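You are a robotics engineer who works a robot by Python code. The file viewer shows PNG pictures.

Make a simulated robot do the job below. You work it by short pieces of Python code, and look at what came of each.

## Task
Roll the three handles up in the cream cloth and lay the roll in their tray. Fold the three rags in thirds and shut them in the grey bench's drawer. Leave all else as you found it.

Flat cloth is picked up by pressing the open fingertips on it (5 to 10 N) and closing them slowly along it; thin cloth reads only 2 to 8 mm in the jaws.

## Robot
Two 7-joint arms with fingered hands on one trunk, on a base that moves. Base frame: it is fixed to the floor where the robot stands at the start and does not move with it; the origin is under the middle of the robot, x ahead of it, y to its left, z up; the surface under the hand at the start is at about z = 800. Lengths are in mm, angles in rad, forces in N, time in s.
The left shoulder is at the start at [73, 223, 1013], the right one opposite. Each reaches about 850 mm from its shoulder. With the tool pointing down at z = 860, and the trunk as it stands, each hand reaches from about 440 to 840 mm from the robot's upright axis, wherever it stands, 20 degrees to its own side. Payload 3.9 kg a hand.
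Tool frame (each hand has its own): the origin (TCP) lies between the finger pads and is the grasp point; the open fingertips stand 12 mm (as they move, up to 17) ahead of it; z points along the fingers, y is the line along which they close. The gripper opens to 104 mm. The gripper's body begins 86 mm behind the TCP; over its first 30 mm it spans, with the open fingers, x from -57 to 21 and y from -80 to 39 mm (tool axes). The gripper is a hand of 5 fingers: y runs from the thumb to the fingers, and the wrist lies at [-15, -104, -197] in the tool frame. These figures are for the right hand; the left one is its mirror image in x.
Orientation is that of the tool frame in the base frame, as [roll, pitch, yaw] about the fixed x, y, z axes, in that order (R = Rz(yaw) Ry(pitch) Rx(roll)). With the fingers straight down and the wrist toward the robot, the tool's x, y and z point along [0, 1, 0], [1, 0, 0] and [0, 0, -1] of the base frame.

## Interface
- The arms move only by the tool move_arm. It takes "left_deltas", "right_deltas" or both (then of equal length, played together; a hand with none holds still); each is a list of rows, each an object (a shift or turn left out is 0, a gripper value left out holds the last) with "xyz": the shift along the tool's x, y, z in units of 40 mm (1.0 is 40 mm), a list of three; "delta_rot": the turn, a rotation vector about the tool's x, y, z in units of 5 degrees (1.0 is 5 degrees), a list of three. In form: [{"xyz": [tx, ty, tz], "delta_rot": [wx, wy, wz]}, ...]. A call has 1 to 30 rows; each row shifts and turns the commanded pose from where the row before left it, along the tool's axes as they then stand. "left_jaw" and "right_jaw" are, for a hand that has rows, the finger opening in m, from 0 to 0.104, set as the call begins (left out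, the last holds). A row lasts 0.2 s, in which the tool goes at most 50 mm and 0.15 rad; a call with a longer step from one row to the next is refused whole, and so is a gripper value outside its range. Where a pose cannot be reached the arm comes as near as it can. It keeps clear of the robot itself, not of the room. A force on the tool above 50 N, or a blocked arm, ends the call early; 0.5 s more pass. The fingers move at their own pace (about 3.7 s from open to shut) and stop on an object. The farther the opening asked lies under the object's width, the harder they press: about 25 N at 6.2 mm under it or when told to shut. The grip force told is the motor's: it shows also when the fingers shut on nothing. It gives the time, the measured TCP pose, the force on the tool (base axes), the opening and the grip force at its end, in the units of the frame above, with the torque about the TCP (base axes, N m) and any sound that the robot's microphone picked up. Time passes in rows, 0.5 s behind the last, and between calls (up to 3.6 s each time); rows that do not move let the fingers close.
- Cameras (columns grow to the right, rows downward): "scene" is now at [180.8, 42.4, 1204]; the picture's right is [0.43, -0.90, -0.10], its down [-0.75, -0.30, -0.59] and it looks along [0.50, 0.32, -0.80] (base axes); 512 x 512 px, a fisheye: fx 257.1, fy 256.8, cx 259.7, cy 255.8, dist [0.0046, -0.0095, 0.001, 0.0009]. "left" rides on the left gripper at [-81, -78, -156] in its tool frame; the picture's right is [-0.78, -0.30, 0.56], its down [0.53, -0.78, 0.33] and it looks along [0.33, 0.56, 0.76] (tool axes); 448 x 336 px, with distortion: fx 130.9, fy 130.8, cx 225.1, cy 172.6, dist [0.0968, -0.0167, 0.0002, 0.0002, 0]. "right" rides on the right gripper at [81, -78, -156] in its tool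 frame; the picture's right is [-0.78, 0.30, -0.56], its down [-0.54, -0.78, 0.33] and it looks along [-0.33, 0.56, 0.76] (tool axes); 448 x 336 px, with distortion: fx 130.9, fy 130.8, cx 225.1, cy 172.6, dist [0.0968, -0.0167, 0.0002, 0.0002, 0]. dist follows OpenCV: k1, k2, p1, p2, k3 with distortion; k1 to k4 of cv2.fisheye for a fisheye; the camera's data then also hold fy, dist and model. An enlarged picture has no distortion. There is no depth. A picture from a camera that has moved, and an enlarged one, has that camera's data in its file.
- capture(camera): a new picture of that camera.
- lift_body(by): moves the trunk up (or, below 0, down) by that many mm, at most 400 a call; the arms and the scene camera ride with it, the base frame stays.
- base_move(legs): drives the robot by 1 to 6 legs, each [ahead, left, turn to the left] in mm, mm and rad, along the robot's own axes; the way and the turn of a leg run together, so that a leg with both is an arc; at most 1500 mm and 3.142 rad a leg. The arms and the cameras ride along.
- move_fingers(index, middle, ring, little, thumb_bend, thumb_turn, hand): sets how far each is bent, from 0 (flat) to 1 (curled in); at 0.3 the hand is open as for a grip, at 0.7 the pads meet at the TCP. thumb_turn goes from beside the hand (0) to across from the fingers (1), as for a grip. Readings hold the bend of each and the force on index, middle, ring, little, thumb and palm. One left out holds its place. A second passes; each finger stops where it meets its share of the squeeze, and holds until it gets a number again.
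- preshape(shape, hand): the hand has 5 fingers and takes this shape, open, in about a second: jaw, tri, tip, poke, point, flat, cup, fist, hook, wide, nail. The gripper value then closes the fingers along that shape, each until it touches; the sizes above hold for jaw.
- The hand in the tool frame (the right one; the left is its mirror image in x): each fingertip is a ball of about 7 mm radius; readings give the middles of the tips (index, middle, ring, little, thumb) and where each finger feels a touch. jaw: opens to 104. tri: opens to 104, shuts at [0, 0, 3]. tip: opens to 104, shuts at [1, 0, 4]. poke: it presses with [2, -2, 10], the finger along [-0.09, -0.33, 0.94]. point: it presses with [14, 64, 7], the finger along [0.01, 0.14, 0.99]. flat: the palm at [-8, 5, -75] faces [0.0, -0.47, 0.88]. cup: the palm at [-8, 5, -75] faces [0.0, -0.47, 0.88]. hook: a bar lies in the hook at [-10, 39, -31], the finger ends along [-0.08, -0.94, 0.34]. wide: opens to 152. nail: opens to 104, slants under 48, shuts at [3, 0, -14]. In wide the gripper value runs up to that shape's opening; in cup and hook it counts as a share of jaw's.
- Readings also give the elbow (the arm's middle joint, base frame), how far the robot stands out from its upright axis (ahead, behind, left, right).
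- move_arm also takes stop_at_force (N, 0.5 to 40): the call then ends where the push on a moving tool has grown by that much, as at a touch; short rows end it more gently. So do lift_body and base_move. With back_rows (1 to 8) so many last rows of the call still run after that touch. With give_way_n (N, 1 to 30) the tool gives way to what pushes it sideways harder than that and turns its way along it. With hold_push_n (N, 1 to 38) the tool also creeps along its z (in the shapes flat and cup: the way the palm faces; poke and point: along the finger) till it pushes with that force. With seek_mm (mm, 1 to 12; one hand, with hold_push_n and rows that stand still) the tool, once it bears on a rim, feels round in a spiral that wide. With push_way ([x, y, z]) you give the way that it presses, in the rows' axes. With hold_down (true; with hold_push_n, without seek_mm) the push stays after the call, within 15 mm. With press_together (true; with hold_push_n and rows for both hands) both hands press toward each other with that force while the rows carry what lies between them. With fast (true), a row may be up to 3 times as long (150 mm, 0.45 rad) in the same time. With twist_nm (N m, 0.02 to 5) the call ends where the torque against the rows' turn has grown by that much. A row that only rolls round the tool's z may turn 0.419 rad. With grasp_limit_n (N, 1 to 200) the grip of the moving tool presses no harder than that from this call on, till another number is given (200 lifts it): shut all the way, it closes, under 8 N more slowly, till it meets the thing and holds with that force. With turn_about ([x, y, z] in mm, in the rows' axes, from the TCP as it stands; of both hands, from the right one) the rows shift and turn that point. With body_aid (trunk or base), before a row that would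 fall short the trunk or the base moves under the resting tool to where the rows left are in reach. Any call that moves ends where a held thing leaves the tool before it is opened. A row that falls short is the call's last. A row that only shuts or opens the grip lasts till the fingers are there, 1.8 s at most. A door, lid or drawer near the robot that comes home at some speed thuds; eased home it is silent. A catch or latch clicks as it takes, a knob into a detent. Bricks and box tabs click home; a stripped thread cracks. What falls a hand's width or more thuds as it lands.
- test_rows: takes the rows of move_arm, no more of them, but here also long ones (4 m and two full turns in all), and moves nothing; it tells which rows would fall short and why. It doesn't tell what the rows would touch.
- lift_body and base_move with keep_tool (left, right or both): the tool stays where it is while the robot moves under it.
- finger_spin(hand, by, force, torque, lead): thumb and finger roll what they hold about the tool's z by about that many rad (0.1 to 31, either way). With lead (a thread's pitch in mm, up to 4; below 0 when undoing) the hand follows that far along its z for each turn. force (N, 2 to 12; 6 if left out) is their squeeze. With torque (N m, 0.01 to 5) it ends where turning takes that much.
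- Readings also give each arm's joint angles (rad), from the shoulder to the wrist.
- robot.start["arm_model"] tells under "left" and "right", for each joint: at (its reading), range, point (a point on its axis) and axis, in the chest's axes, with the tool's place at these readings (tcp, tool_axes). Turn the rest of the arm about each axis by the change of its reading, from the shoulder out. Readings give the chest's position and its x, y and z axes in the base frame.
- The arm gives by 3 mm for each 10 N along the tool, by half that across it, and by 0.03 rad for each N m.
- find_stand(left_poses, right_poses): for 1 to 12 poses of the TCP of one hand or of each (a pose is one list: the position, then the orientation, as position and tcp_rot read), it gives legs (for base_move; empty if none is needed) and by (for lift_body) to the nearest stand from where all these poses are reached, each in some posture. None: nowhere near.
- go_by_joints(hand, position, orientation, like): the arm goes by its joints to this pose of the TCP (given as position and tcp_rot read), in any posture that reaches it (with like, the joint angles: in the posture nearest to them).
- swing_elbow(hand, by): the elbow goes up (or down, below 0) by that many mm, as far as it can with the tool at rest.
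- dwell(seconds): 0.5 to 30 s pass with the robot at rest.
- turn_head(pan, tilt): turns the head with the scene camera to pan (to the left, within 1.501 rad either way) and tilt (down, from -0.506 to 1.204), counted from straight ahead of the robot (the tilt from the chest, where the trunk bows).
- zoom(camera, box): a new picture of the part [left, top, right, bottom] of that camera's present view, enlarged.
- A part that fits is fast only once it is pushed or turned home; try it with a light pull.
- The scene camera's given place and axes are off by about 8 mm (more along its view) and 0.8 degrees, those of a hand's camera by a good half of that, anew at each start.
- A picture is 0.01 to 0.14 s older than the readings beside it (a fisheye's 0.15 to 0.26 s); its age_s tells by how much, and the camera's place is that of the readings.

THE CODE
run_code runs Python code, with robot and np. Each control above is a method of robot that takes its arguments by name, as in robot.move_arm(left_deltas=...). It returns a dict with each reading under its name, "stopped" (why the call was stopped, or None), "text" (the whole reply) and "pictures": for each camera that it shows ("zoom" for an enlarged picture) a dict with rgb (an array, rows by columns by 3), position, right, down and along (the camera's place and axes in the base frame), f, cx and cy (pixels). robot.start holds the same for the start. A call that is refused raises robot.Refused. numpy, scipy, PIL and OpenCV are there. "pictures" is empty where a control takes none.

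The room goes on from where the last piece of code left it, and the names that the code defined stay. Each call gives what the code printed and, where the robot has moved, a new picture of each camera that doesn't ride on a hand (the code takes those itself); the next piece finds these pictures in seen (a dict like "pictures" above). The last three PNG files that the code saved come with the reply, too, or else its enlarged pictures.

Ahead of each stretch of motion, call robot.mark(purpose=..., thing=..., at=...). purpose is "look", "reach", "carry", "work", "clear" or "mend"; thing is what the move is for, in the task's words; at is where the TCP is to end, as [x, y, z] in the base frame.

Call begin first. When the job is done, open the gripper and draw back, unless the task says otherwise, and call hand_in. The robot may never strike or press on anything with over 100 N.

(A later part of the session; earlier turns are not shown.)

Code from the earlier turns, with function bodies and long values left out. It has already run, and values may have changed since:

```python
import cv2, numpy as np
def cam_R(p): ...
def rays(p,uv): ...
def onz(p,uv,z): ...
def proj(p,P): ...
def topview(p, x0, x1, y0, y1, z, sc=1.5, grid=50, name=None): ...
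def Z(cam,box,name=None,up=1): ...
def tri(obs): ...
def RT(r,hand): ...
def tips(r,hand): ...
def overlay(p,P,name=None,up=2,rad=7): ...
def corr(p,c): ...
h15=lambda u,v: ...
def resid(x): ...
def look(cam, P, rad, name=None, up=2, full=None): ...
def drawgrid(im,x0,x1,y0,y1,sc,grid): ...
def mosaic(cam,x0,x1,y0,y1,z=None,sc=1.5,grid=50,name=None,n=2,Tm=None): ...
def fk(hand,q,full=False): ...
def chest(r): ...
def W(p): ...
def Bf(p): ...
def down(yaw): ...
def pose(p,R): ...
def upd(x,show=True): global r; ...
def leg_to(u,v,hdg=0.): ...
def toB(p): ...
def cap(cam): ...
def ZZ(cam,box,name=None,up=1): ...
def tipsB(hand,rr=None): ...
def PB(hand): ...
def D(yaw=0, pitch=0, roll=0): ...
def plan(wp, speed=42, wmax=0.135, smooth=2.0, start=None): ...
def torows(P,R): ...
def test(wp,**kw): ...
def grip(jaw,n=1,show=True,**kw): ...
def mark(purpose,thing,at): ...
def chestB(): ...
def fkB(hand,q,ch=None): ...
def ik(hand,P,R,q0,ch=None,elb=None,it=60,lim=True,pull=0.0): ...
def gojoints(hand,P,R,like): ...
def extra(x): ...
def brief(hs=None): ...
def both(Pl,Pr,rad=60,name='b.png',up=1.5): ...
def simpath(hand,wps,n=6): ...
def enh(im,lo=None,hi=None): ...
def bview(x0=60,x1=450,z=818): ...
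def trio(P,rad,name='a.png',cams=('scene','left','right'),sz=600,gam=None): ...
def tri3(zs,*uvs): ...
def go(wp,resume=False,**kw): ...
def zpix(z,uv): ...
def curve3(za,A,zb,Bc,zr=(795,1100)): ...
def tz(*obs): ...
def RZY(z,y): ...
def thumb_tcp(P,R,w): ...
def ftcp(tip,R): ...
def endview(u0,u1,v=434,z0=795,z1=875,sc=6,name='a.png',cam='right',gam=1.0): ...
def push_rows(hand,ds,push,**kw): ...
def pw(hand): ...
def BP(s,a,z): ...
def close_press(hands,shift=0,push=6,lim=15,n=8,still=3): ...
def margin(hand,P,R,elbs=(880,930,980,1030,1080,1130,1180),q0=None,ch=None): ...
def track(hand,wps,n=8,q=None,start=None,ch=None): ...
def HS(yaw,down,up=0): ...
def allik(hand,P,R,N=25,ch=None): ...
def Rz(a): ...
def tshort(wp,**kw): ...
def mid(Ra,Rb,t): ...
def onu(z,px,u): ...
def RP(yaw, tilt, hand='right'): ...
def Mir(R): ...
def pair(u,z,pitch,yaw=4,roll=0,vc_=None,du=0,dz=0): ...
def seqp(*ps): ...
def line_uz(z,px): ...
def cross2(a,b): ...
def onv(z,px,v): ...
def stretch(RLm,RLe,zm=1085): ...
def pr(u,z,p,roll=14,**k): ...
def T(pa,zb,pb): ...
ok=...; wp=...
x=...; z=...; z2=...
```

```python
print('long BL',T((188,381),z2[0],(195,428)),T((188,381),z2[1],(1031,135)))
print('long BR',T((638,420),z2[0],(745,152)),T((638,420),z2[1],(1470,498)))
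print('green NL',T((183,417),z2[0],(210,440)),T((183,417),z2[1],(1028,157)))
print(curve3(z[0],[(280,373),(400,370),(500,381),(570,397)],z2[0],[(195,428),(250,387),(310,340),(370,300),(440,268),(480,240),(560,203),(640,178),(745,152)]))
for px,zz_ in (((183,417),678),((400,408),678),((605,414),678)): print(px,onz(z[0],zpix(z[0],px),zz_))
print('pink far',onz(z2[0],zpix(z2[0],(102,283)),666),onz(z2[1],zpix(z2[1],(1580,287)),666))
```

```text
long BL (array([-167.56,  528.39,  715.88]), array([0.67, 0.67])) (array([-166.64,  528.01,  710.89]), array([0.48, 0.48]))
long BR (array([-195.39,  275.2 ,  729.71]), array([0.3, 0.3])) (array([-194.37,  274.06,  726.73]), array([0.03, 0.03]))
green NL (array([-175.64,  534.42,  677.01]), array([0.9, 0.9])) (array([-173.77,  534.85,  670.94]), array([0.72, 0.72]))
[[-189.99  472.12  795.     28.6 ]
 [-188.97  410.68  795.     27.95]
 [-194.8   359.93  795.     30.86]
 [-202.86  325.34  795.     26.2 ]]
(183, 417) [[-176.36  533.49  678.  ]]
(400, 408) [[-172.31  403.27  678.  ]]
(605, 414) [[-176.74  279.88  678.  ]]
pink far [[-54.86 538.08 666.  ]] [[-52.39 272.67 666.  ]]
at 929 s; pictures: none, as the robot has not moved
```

```python
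vc=411; hw=101
def pq(u,z_,p,du=0): return pair(u,z_,p,yaw=6,du=du)
wp=seqp(pq(-137,908,-10,-7),pq(-98,866,-3,-5),pq(-62,829,4,-2),pq(-43,802,10),pq(-48,779,15),pq(-56,758,18))
ok=tshort(wp,speed=15); print(ok)
if ok:
    mark('work','purple rag',wp['right'][-1][0])
    x=go(wp,speed=[12,18,18,15,10,10])
    z=trio((-110,408,710),190,'a.png',cams=('scene',),sz=800)
    z2=trio((-100,408,700),170,'b.png',cams=('left','right'),sz=620,gam=0.7)
```

```text
17 every row is in reach
True
t 933.4 stopped None base [-487.22  456.43] 0.001
  left [-56.39 512.09 757.6 ] y [0.95, -0.1, 0.3] z [0.3, -0.03, -0.95] F [0.31 0.06 0.6 ] w 4.2 g 17.8 ff [0.1, 0.0, 0.0, 0.1, 0.0, 0.0] elb [-236.  834. 1001.] q [0.96, 0.54, -1.77, 1.94, -0.14, -1.32, 1.7]
  right [-55.46 308.6  758.3 ] y [0.95, 0.1, 0.31] z [0.31, 0.03, -0.95] F [ 0.2  -0.03 -0.8 ] w 0.0 g 18.0 ff [0.1, 0.1, 0.1, 0.0, 0.0, 0.0] elb [-276.    8. 1037.] q [0.99, 0.82, -1.8, 2.03, -0.21, -1.14, 1.74]
offsets [  0 800]
offsets [   0  834 1668]
at 933 s; pictures: scene, a.png, b.png
```

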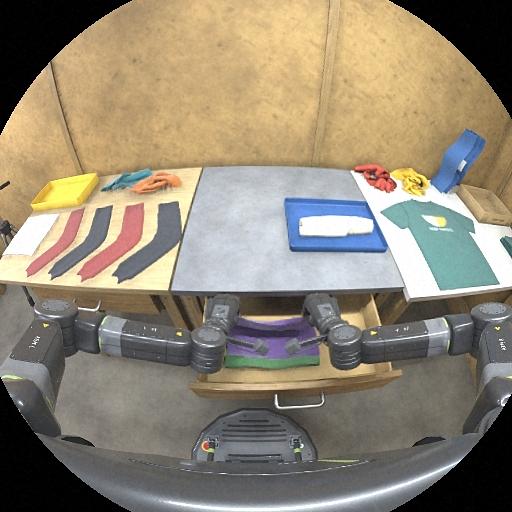

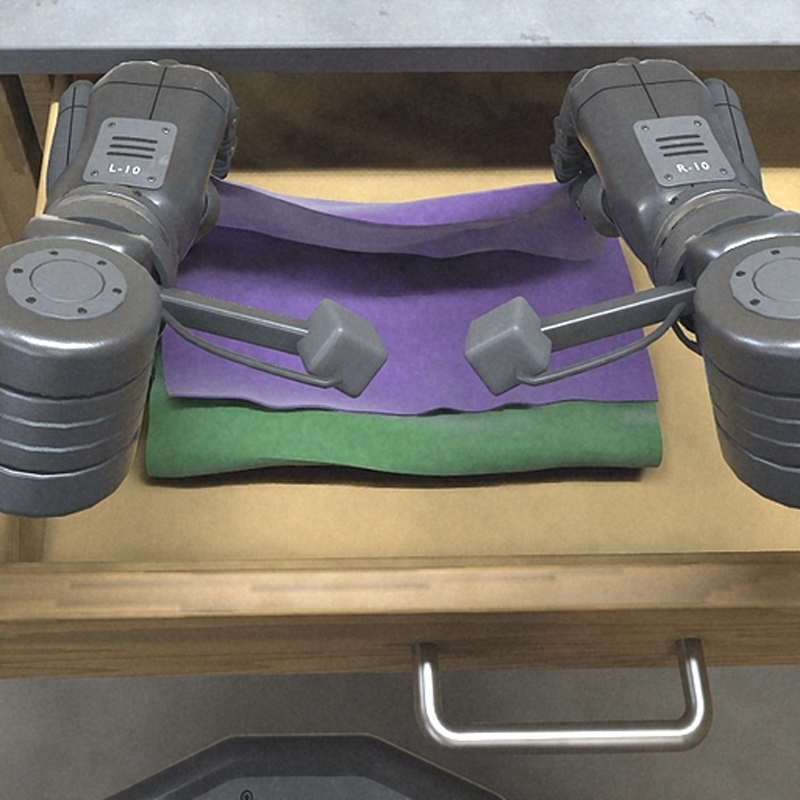

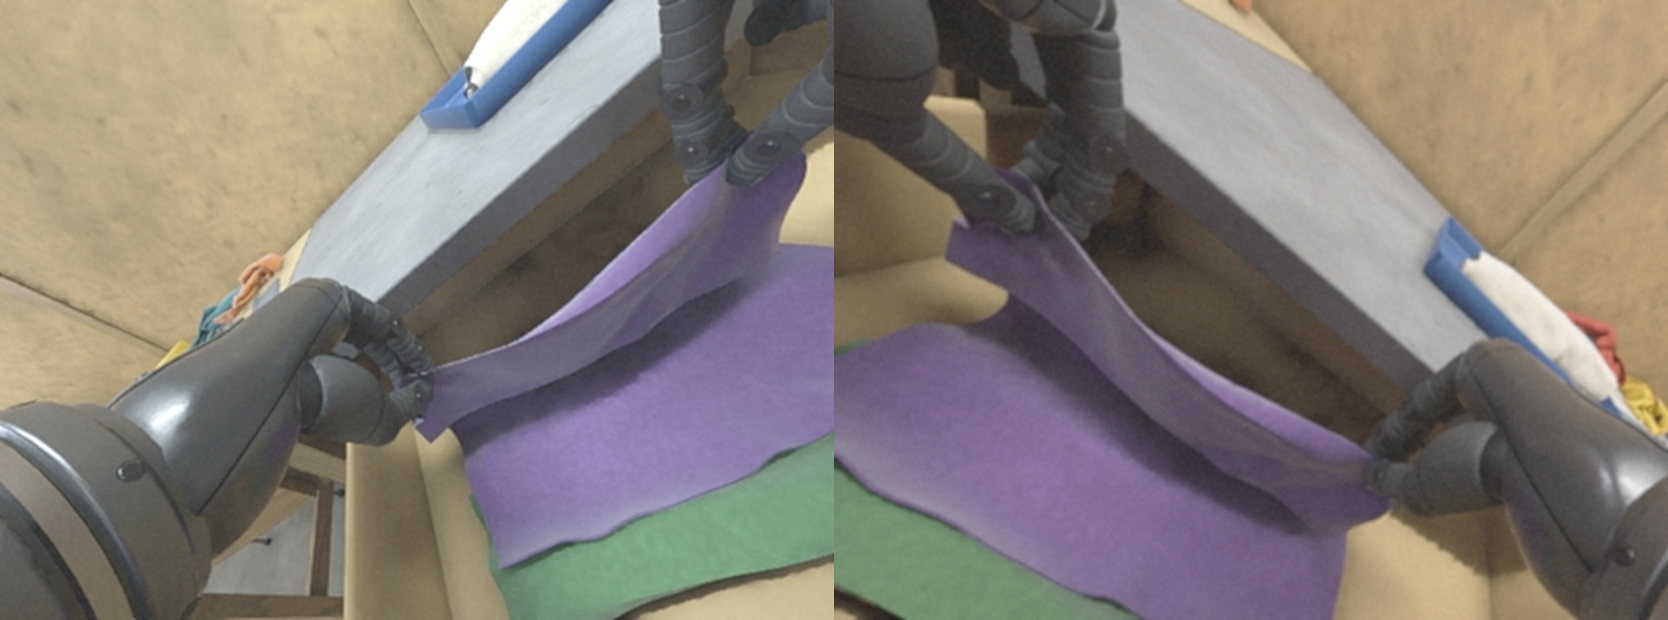

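```python
print('edge L',T((165,397),z2[0],(501,567)))
for px in ((165,397),(290,409),(400,414),(520,403),(658,402)): print(px,onz(z[0],zpix(z[0],px),686))
for px in ((148,475),(400,474),(660,466)): print('green',px,onz(z[0],zpix(z[0],px),675))
print('short BL',tz((z2[0],(432,442)),(z2[1],(946,259))))
print('short edge',curve3(z[0],[(230,229),(300,241),(380,253),(440,258),(520,256),(580,259)],z2[1],[(946,259),(1010,290),(1060,335),(1120,388),(1180,440),(1240,485),(1290,510),(1320,532),(1350,530)]))
zz=trio((-50,290,700),70,'a.png',cams=('left','right'),sz=600,gam=0.6)
zz=trio((-50,520,700),70,'b.png',cams=('right','left'),sz=600,gam=0.6)
```

```text
edge L (array([-145.04,  526.86,  694.38]), array([0.64, 0.64]))
(165, 397) [[-141.5   528.05  686.  ]]
(290, 409) [[-148.05  463.23  686.  ]]
(400, 414) [[-150.99  406.58  686.  ]]
(520, 403) [[-145.93  344.07  686.  ]]
(658, 402) [[-145.96  272.21  686.  ]]
green (148, 475) [[-176.33  535.    675.  ]]
green (400, 474) [[-176.9   407.21  675.  ]]
green (660, 466) [[-174.14  274.01  675.  ]]
short BL (array([-57.85, 547.29, 698.87]), array([1., 1.]))
short edge [[-101.33  490.97  795.     51.42]
 [-107.6   457.61  795.     24.28]
 [-113.83  419.92  795.     25.05]
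 [-116.48  391.81  795.     27.59]
 [-115.72  354.03  795.     26.61]
 [-117.38  325.92  795.     17.16]]
offsets [   0  807 1614]
offsets [   0  807 1614]
at 933 s; pictures: a.png, b.png
```

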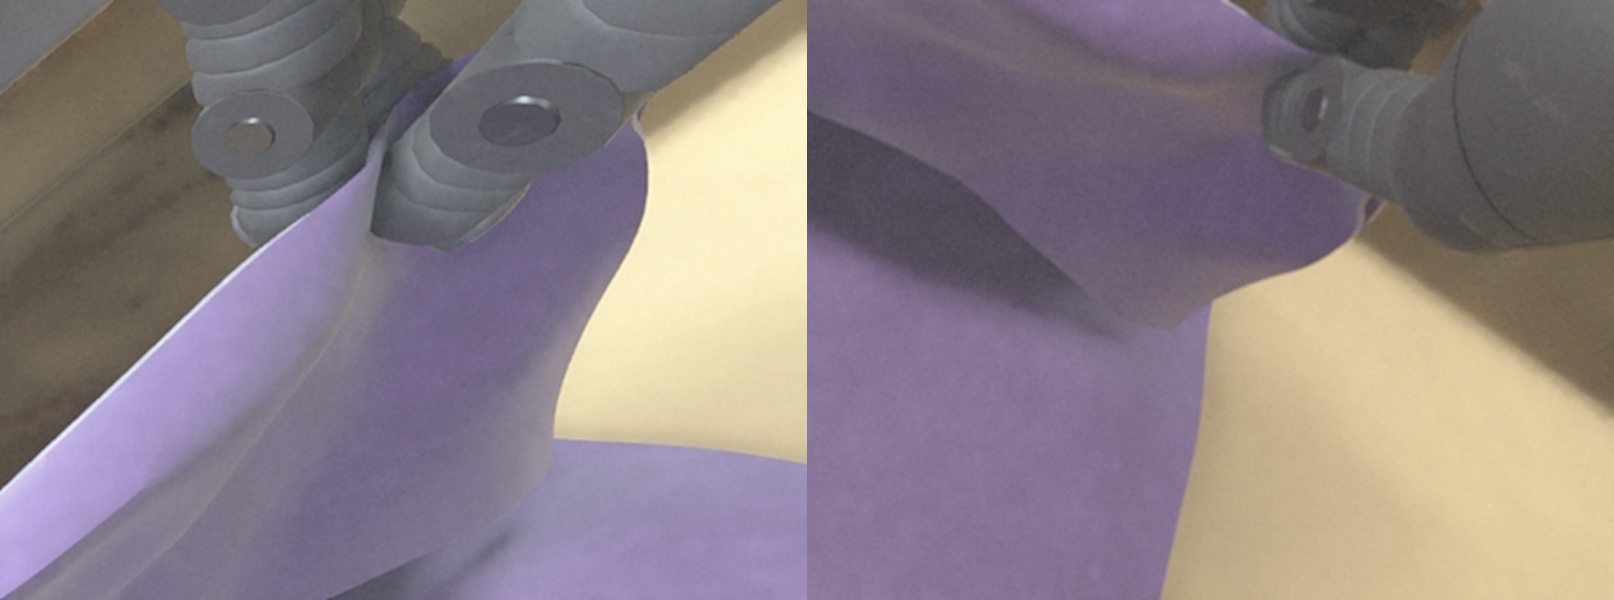

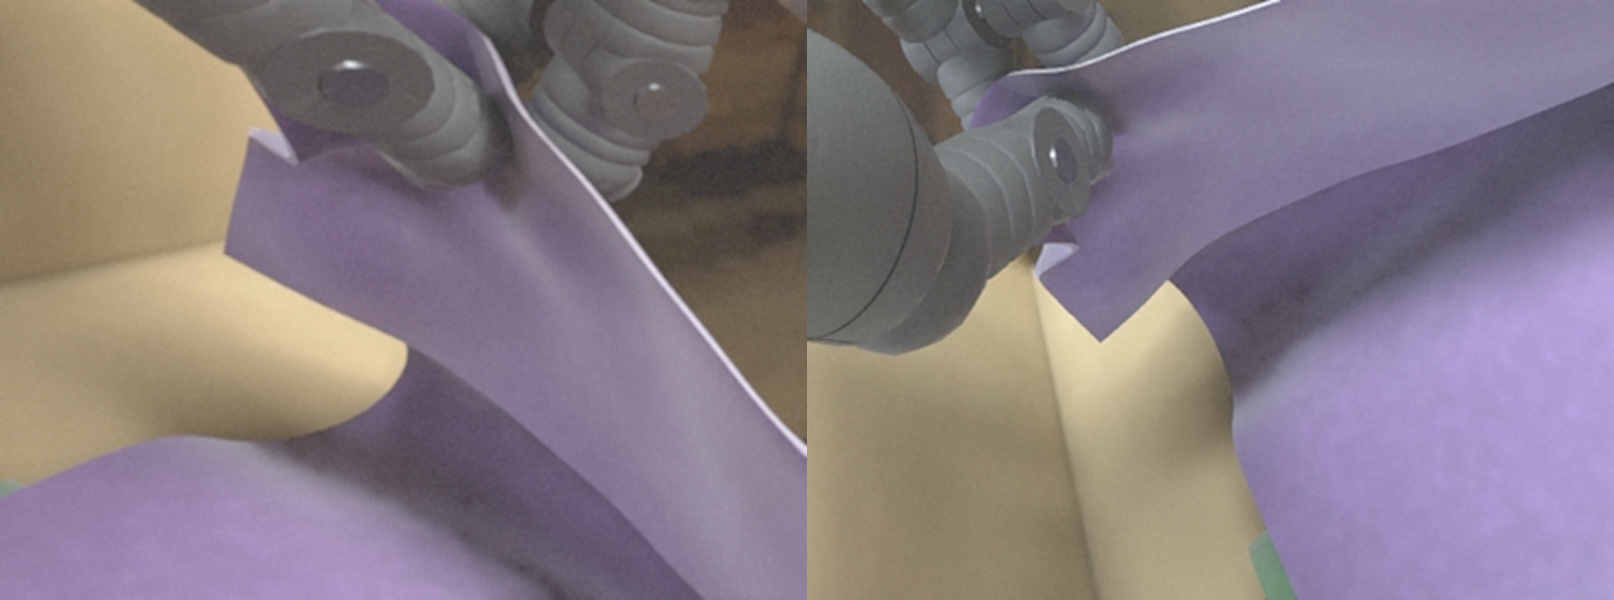

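```python
def LR(uL,zL,uR,zR,p):
    R=D(6,p,0); return {'left':((uL,512,zL),Mir(R)),'right':((uR,310,zR),R)}
wp=seqp(LR(-60,744,-61,757,20),LR(-82,741,-82,756,19),LR(-104,730,-104,746,15),LR(-122,716,-124,728,10),LR(-137,706,-137,708,5))
ok=tshort(wp,speed=10); print(ok)
if ok:
    mark('work','purple rag',wp['right'][-1][0])
    x=go(wp,speed=[8,10,10,9,7])
    z=trio((-100,408,700),190,'a.png',cams=('scene',),sz=800)
    z2=trio((-100,408,700),170,'b.png',cams=('left','right'),sz=620,gam=0.7)
```

```text
14 every row is in reach
True
t 937.7 stopped None base [-487.22  456.43] 0.001
  left [-137.48  511.94  705.7 ] y [0.99, -0.11, 0.1] z [0.1, -0.01, -1.0] F [ 0.48 -0.16  0.3 ] w 4.2 g 17.7 ff [0.0, 0.0, 0.0, 0.1, 0.0, 0.1] elb [-257.  832.  976.] q [0.86, 0.54, -1.79, 1.98, -0.05, -1.36, 1.69]
  right [-136.8  310.4  707.5] y [0.99, 0.1, 0.09] z [0.09, 0.01, -1.0] F [ 0.05 -0.41 -0.5 ] w 0.0 g 18.1 ff [0.1, 0.0, 0.1, 0.1, 0.0, 0.0] elb [-284.   10. 1024.] q [0.93, 0.81, -1.87, 2.07, -0.08, -1.18, 1.73]
offsets [  0 800]
offsets [   0  834 1668]
at 938 s; pictures: scene, a.png, b.png
```

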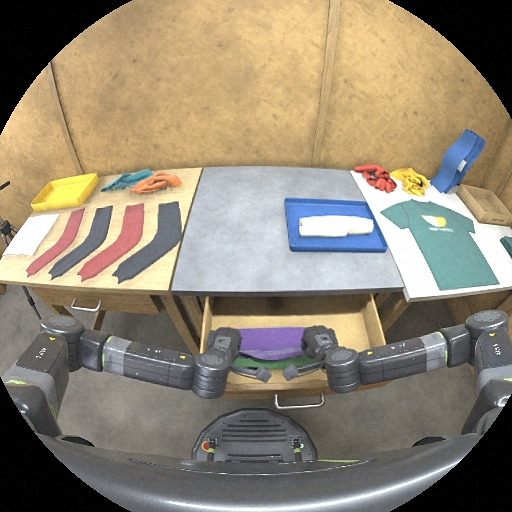

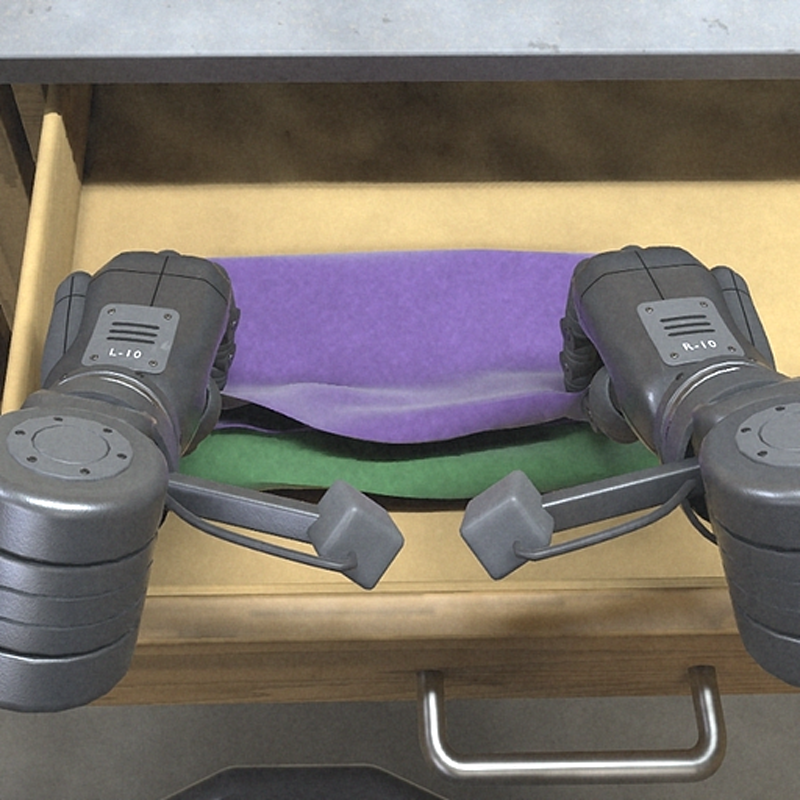

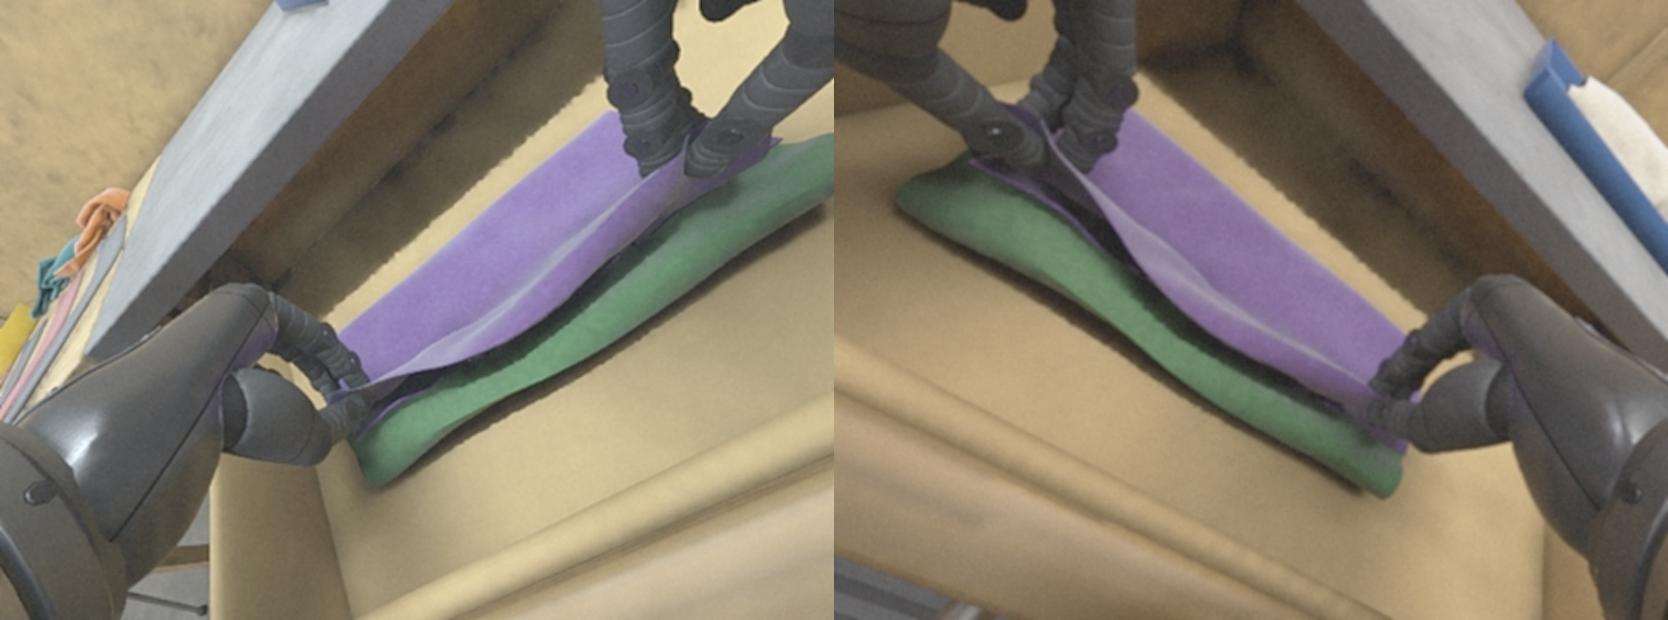

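```python
mark('clear','purple rag',(-139,310,708))
x=go(seqp(LR(-139,707,-139,709,2)),jaw=42,speed=2,still=6,resume=True)
zz=trio((-135,300,700),65,'a.png',cams=('left','right'),sz=600,gam=0.6)
zz=trio((-135,520,700),65,'b.png',cams=('right','left'),sz=600,gam=0.6)
z=trio((-100,408,700),190,'c.png',cams=('scene',),sz=800)
```

```text
t 939.7 stopped None base [-487.22  456.43] 0.001
  left [-138.68  511.99  707.2 ] y [0.99, -0.1, 0.03] z [0.03, -0.01, -1.0] F [0.11 0.09 0.3 ] w 42.2 g 0.1 ff [0.0, 0.1, 0.1, 0.0, 0.0, 0.1] elb [-253.  832.  981.] q [0.87, 0.54, -1.76, 1.98, 0.05, -1.35, 1.65]
  right [-138.76  310.05  709.3 ] y [0.99, 0.1, 0.04] z [0.04, 0.0, -1.0] F [ 0.16 -0.32 -0.5 ] w 41.9 g 0.0 ff [0.0, 0.0, 0.0, 0.0, 0.1, 0.0] elb [-280.   10. 1029.] q [0.95, 0.81, -1.87, 2.08, 0.01, -1.18, 1.69]
   + left_mean force [0.14, 0.0, 0.15]
   + right_mean force [0.19, -0.31, -0.59]
offsets [   0  807 1614]
offsets [   0  807 1614]
offsets [  0 800]
at 940 s; pictures: scene, a.png, b.png, c.png
```

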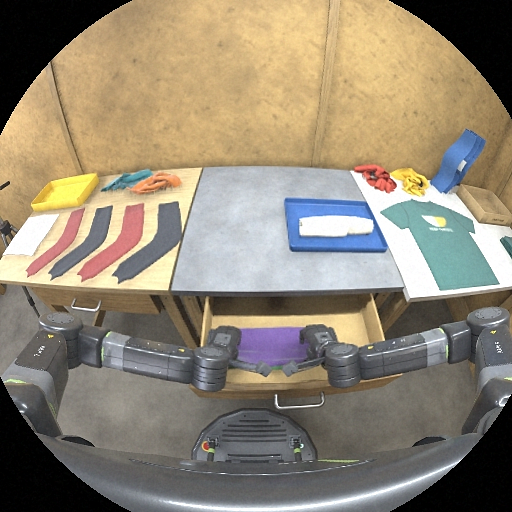

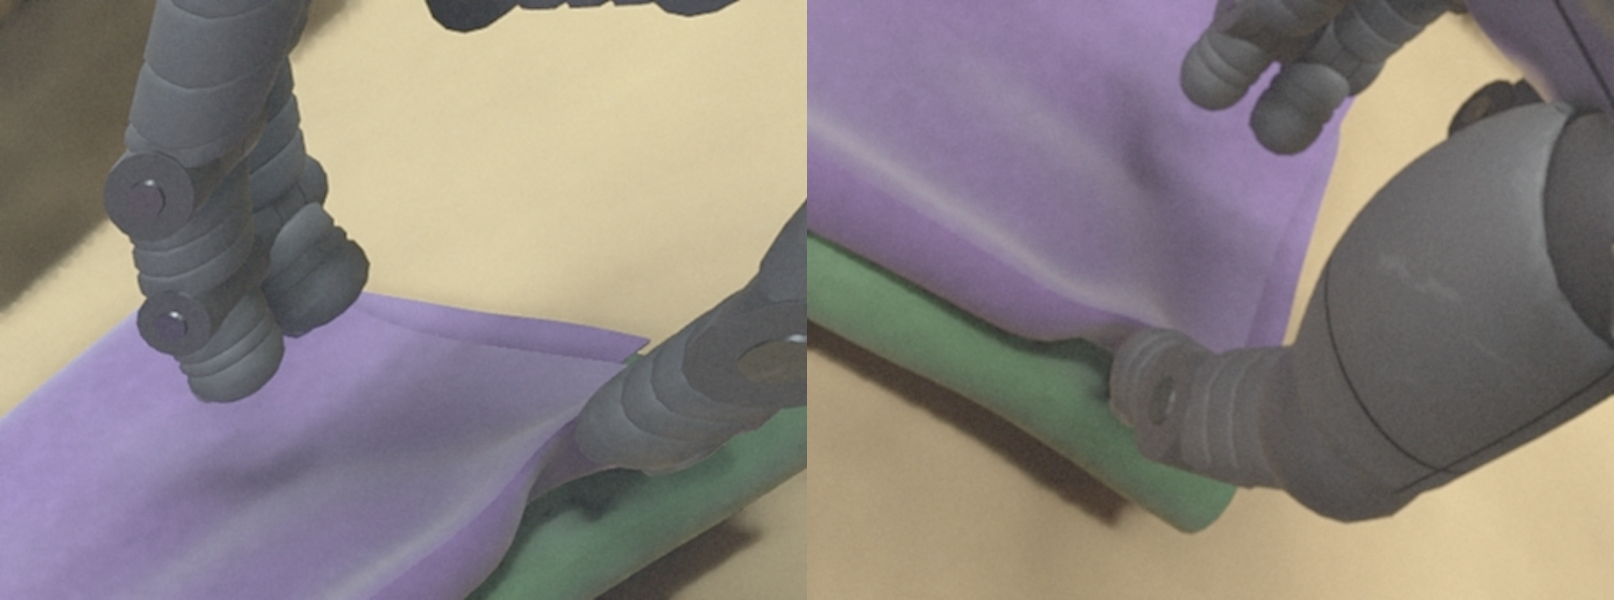

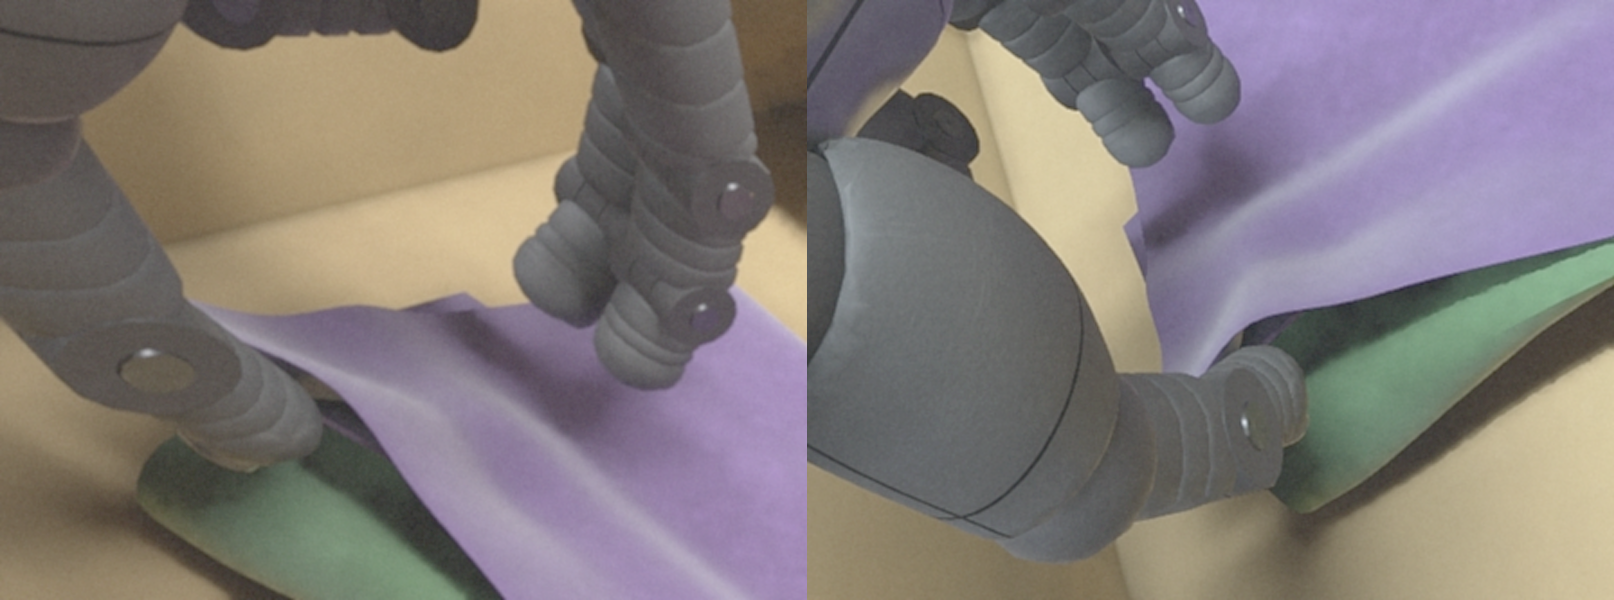

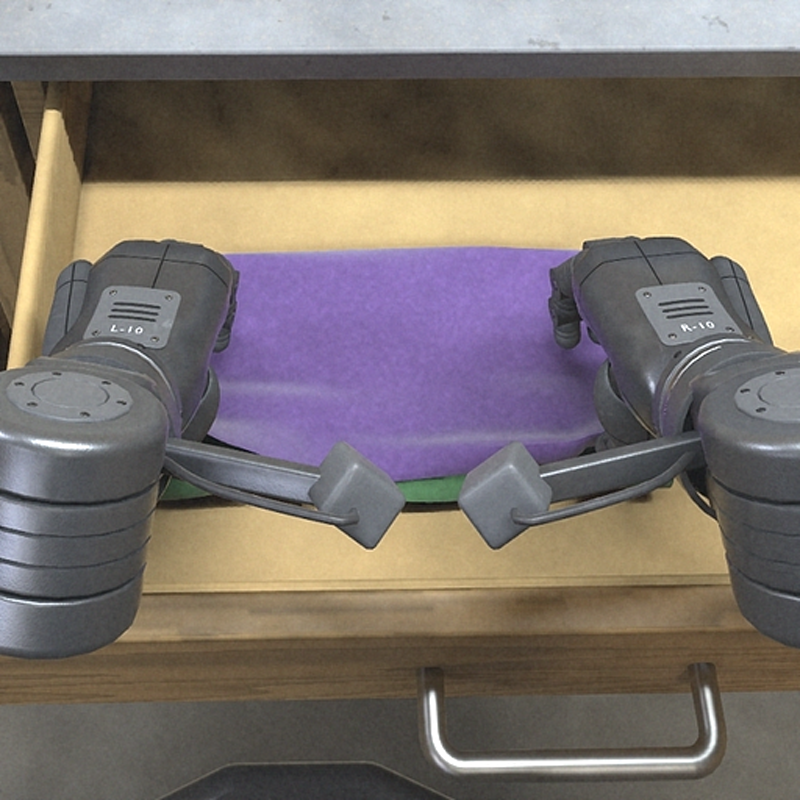

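```python
def LR2(u,z_,p,dv=0):
    R=D(6,p,0); return {'left':((u,512+dv,z_),Mir(R)),'right':((u,310-dv,z_),R)}
wp=seqp(LR2(-156,711,-3),LR2(-160,735,-5),LR2(-152,790,-3,8),LR2(-150,835,6,45))
ok=tshort(wp,speed=14); print(ok)
if ok:
    mark('clear','purple rag',wp['right'][-1][0])
    x=go(wp,speed=[7,10,18,20],resume=True)
    z=trio((-110,408,690),180,'a.png',cams=('scene',),sz=900)
    z2=trio((-105,408,690),160,'b.png',cams=('left','right'),sz=680,gam=0.7)
```

```text
14 every row is in reach
True
t 943.5 stopped None base [-487.22  456.43] 0.001
  left [-150.1   556.41  835.  ] y [0.99, -0.1, 0.1] z [0.1, -0.0, -0.99] F [ 0.2  -0.03  0.1 ] w 42.2 g 0.1 ff [0.1, 0.0, 0.0, 0.1, 0.0, 0.1] elb [-251.  885. 1038.] q [1.04, 0.73, -1.69, 2.4, 0.18, -1.58, 1.59]
  right [-149.9  265.   835.4] y [0.99, 0.11, 0.11] z [0.11, 0.01, -0.99] F [ 0.38 -0.15 -0.7 ] w 41.9 g 0.0 ff [0.0, 0.0, 0.1, 0.1, 0.0, 0.0] elb [-324.  -51. 1101.] q [1.14, 1.12, -1.81, 2.46, 0.14, -1.24, 1.56]
offsets [  0 900]
offsets [   0  915 1830]
at 944 s; pictures: scene, a.png, b.png
```

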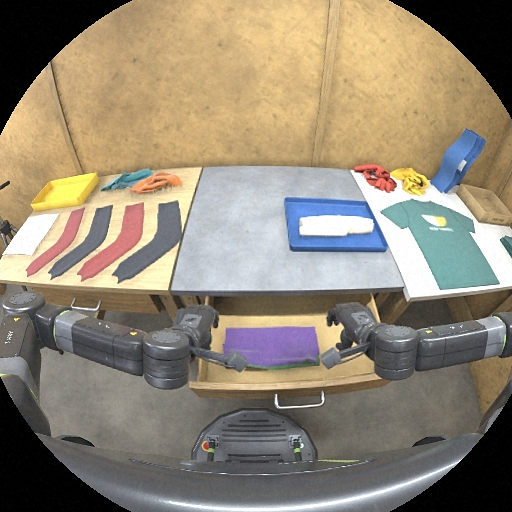

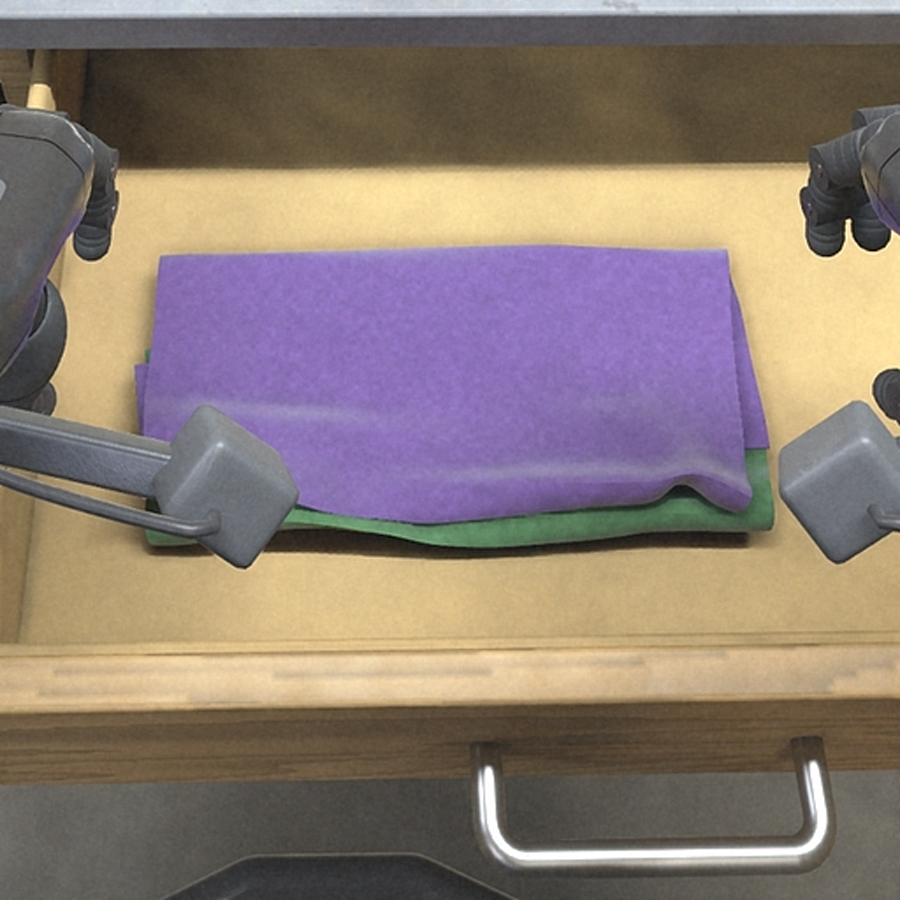

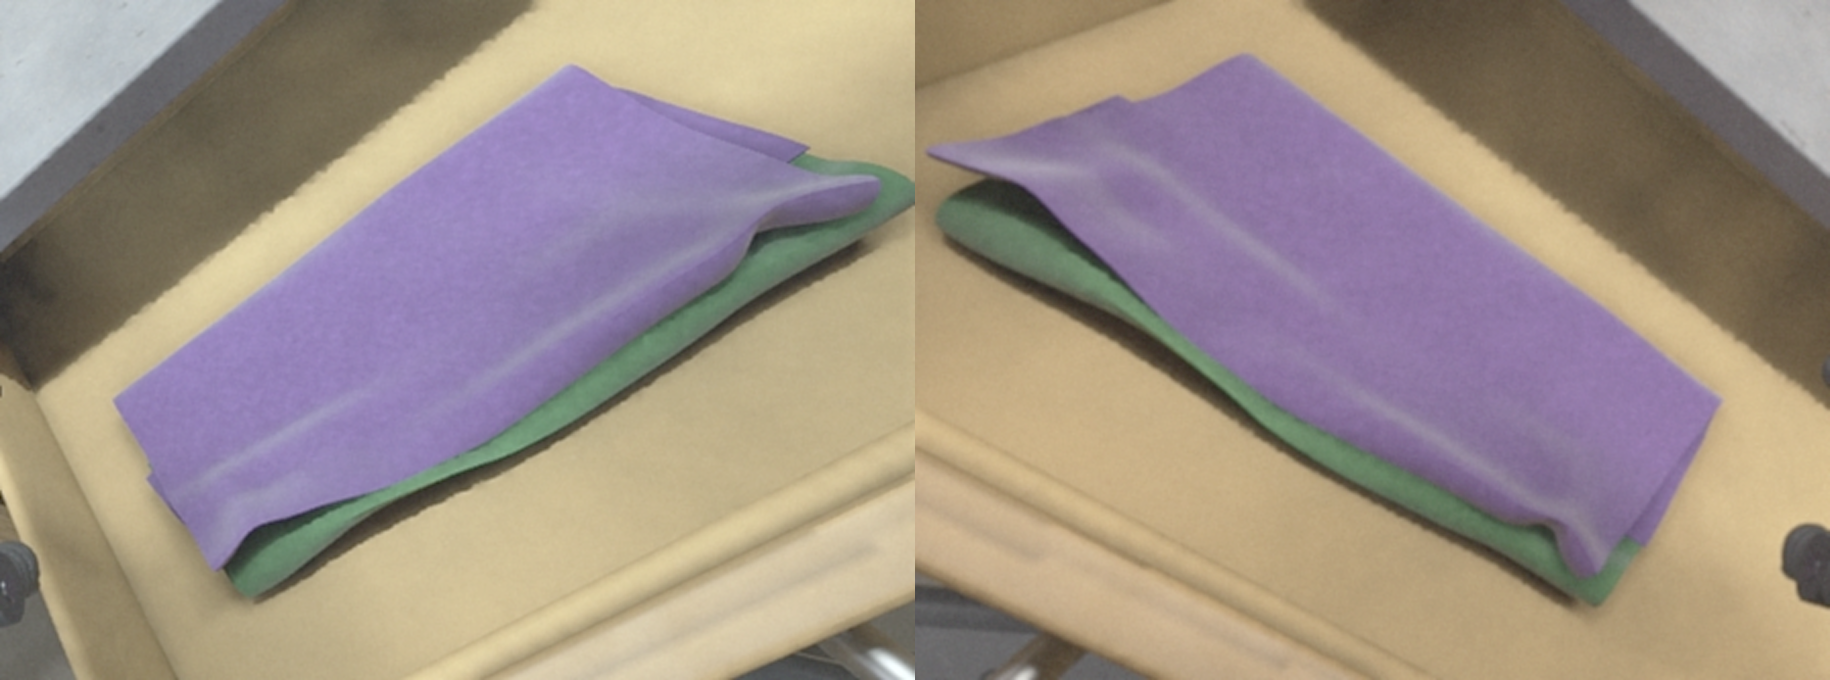

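```python
def T3(ps,pl,pr_): return tz((z[0],ps),(z2[0],pl),(z2[1],pr_)) if ps else tz((z2[0],pl),(z2[1],pr_))
print('far L',T3((160,256),(114,402),(1245,55)))
print('far R',T3((727,250),(572,66),(1720,402)))
print('near L',T3(None,(218,570),(926,152)))
print('near R',T3((745,510),(878,190),(1596,574)))
print('bottom layer corner R',T3((767,447),(808,148),(1645,543)))
print('inner leaf corner L',T3((135,365),(148,478),(1120,96)))
for px in ((420,523),(300,506),(560,512),(420,248)): print(px,onz(z[0],zpix(z[0],px),700))
print('handle',[onz(z[0],zpix(z[0],p),701).round(0).tolist() for p in ((520,858),(660,856),(800,853),(487,790),(812,785))])
print('panel top',[onz(z[0],zpix(z[0],p),765).round(0).tolist() for p in ((450,710),(450,652))])
```

```text
far L (array([-53.17, 541.  , 673.64]), array([1.89, 1.68, 0.39]))
far R (array([-50.08, 271.43, 669.06]), array([1.99, 1.39, 0.82]))
near L (array([-169.04,  536.89,  698.55]), array([0.9, 0.9]))
near R (array([-169.72,  284.84,  685.67]), array([2.21, 1.01, 2.66]))
bottom layer corner R (array([-140.39,  268.6 ,  669.74]), array([0.69, 1.28, 0.85]))
inner leaf corner L (array([-102.93,  547.88,  670.9 ]), array([0.89, 1.5 , 0.68]))
(420, 523) [[-179.19  422.9   700.  ]]
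(300, 506) [[-172.24  471.49  700.  ]]
(560, 512) [[-175.41  365.87  700.  ]]
(420, 248) [[-60.82 419.16 700.  ]]
handle [[[-293.0, 391.0, 701.0]], [[-293.0, 341.0, 701.0]], [[-292.0, 291.0, 701.0]], [[-272.0, 401.0, 701.0]], [[-272.0, 282.0, 701.0]]]
panel top [[[-259.0, 418.0, 765.0]], [[-241.0, 417.0, 765.0]]]
at 944 s; pictures: none, as the robot has not moved
```

```python
nearL=[(218,570),(255,527),(365,497),(420,473),(490,443),(560,395),(650,330),(720,287),(755,235),(820,218),(878,200)]
nearR=[(926,152),(985,175),(1030,190),(1090,245),(1150,310),(1200,362),(1270,412),(1350,455),(1440,500),(1500,522),(1550,523),(1596,574)]
sp=[(305,508),(360,518),(420,523),(480,521),(560,512),(630,506),(680,486),(740,511)]
print(curve3(z[0],sp,z2[0],nearL,zr=(655,740)).round(1))
print(curve3(z[0],sp,z2[1],nearR,zr=(655,740)).round(1))
farL=[(114,402),(230,322),(390,198),(480,130),(572,66)]
farR=[(1245,55),(1340,125),(1480,222),(1560,272),(1640,338),(1720,402)]
sp=[(220,254),(320,251),(420,248),(540,244),(660,250)]
print(curve3(z[0],sp,z2[0],farL,zr=(655,740)).round(1))
print(curve3(z[0],sp,z2[1],farR,zr=(655,740)).round(1))
```

```text
[[-185.3  468.5  739.5    1.5]
 [-186.8  447.4  732.     0.1]
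 [-186.4  424.   724.     0.1]
 [-180.6  399.1  706.5    0.1]
 [-177.6  366.8  707.     0. ]
 [-173.6  337.3  701.     0.1]
 [-161.   312.6  685.5    2.8]
 [-166.4  285.3  670.     0. ]]
[[-170.2  469.7  691.     0.1]
 [-178.6  447.2  705.     0.1]
 [-189.1  424.4  733.     0.1]
 [-190.6  401.8  739.5    3.4]
 [-187.5  371.   739.5    5.5]
 [-159.7  329.5  656.     2.2]
 [-162.9  313.8  691.5    0.2]
 [-161.8  281.7  655.     4.8]]
[[-41.8 513.5 655.    1.5]
 [-40.6 465.3 655.    3.6]
 [-39.3 416.9 655.    3.5]
 [-37.6 358.6 655.    3.3]
 [-41.1 300.6 655.    0.1]]
[[-42.8 513.3 657.    0.1]
 [-41.3 465.3 656.5   0.1]
 [-42.  417.2 660.5   0.2]
 [-40.5 359.3 661.    0.1]
 [-43.9 301.8 661.    0.2]]
at 944 s; pictures: none, as the robot has not moved
```

```python
from scipy.ndimage import map_coordinates, gaussian_filter
def views(P,rad,cams=('scene','left','right')):
    out=[]
    for c in cams:
        q=look(c,P,rad); g=q['rgb'].astype(float).mean(2); mm=g.shape[0]/(2*rad)
        hp=gaussian_filter(g,0.5*mm)-gaussian_filter(g,3*mm); out.append((q,hp))
    return out
def height(vs,u,v,zr=(665,725),half=9):
    gu,gv=np.meshgrid(np.arange(-half,half+.1,0.75),np.arange(-half,half+.1,0.75)); best=[]
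    def samp(k,z_,du=0,dv=0):
        P=np.c_[u+gu.ravel()+du,v+gv.ravel()+dv,np.full(gu.size,z_)]; uv=proj(vs[k][0],P)
        a=map_coordinates(vs[k][1],[uv[:,1],uv[:,0]],order=1,mode='nearest'); a-=a.mean(); return a/(np.linalg.norm(a)+1e-9)
    res=[]
    for (i,j) in ((0,1),(0,2),(1,2)):
        b=(-1,0,0)
        for z_ in np.arange(zr[0],zr[1],1.0):
            A=samp(i,z_)
            for du in (-2,-1,0,1,2):
                c=A@samp(j,z_,du)
                if c>b[0]: b=(c,z_,du)
        res.append((round(b[0],2),int(b[1])))
    return res
for v_ in (512,490,330,310):
    vs=views((-130,v_,692),60)
    for u_ in (-155,-140,-125,-105,-80): print(v_,u_,height(vs,u_,v_))
zz=trio((-135,515,692),55,'a.png',cams=('left','right'),sz=650,gam=0.7)
zz2=trio((-135,305,690),55,'b.png',cams=('left','right'),sz=650,gam=0.7)
```

```text
512 -155 [(np.float64(0.15), 665), (np.float64(0.58), 708), (np.float64(0.85), 700)]
512 -140 [(np.float64(0.14), 711), (np.float64(0.47), 706), (np.float64(0.56), 693)]
512 -125 [(np.float64(0.48), 672), (np.float64(0.57), 674), (np.float64(0.76), 672)]
512 -105 [(np.float64(0.56), 682), (np.float64(0.76), 674), (np.float64(0.77), 670)]
512 -80 [(np.float64(0.39), 665), (np.float64(0.72), 676), (np.float64(0.77), 671)]
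490 -155 [(np.float64(0.13), 718), (np.float64(0.23), 716), (np.float64(0.97), 682)]
490 -140 [(np.float64(0.71), 697), (np.float64(0.74), 709), (np.float64(0.75), 678)]
490 -125 [(np.float64(0.84), 670), (np.float64(0.76), 671), (np.float64(0.77), 674)]
490 -105 [(np.float64(0.53), 665), (np.float64(0.8), 670), (np.float64(0.86), 667)]
490 -80 [(np.float64(0.53), 665), (np.float64(0.73), 672), (np.float64(0.82), 669)]
330 -155 [(np.float64(0.74), 704), (np.float64(0.88), 667), (np.float64(0.76), 687)]
330 -140 [(np.float64(0.77), 666), (np.float64(0.87), 667), (np.float64(0.59), 674)]
330 -125 [(np.float64(0.71), 671), (np.float64(0.73), 668), (np.float64(0.57), 669)]
330 -105 [(np.float64(0.7), 665), (np.float64(0.57), 665), (np.float64(0.54), 665)]
330 -80 [(np.float64(0.74), 665), (np.float64(0.73), 665), (np.float64(0.6), 665)]
310 -155 [(np.float64(0.71), 699), (np.float64(0.87), 674), (np.float64(0.73), 681)]
310 -140 [(np.float64(0.56), 665), (np.float64(0.92), 667), (np.float64(0.33), 677)]
310 -125 [(np.float64(0.44), 672), (np.float64(0.57), 666), (np.float64(0.29), 672)]
310 -105 [(np.float64(0.71), 665), (np.float64(0.62), 665), (np.float64(0.54), 665)]
310 -80 [(np.float64(0.84), 665), (np.float64(0.75), 665), (np.float64(0.68), 665)]
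offsets [   0  874 1748]
offsets [   0  874 1748]
at 944 s; pictures: a.png, b.png
```

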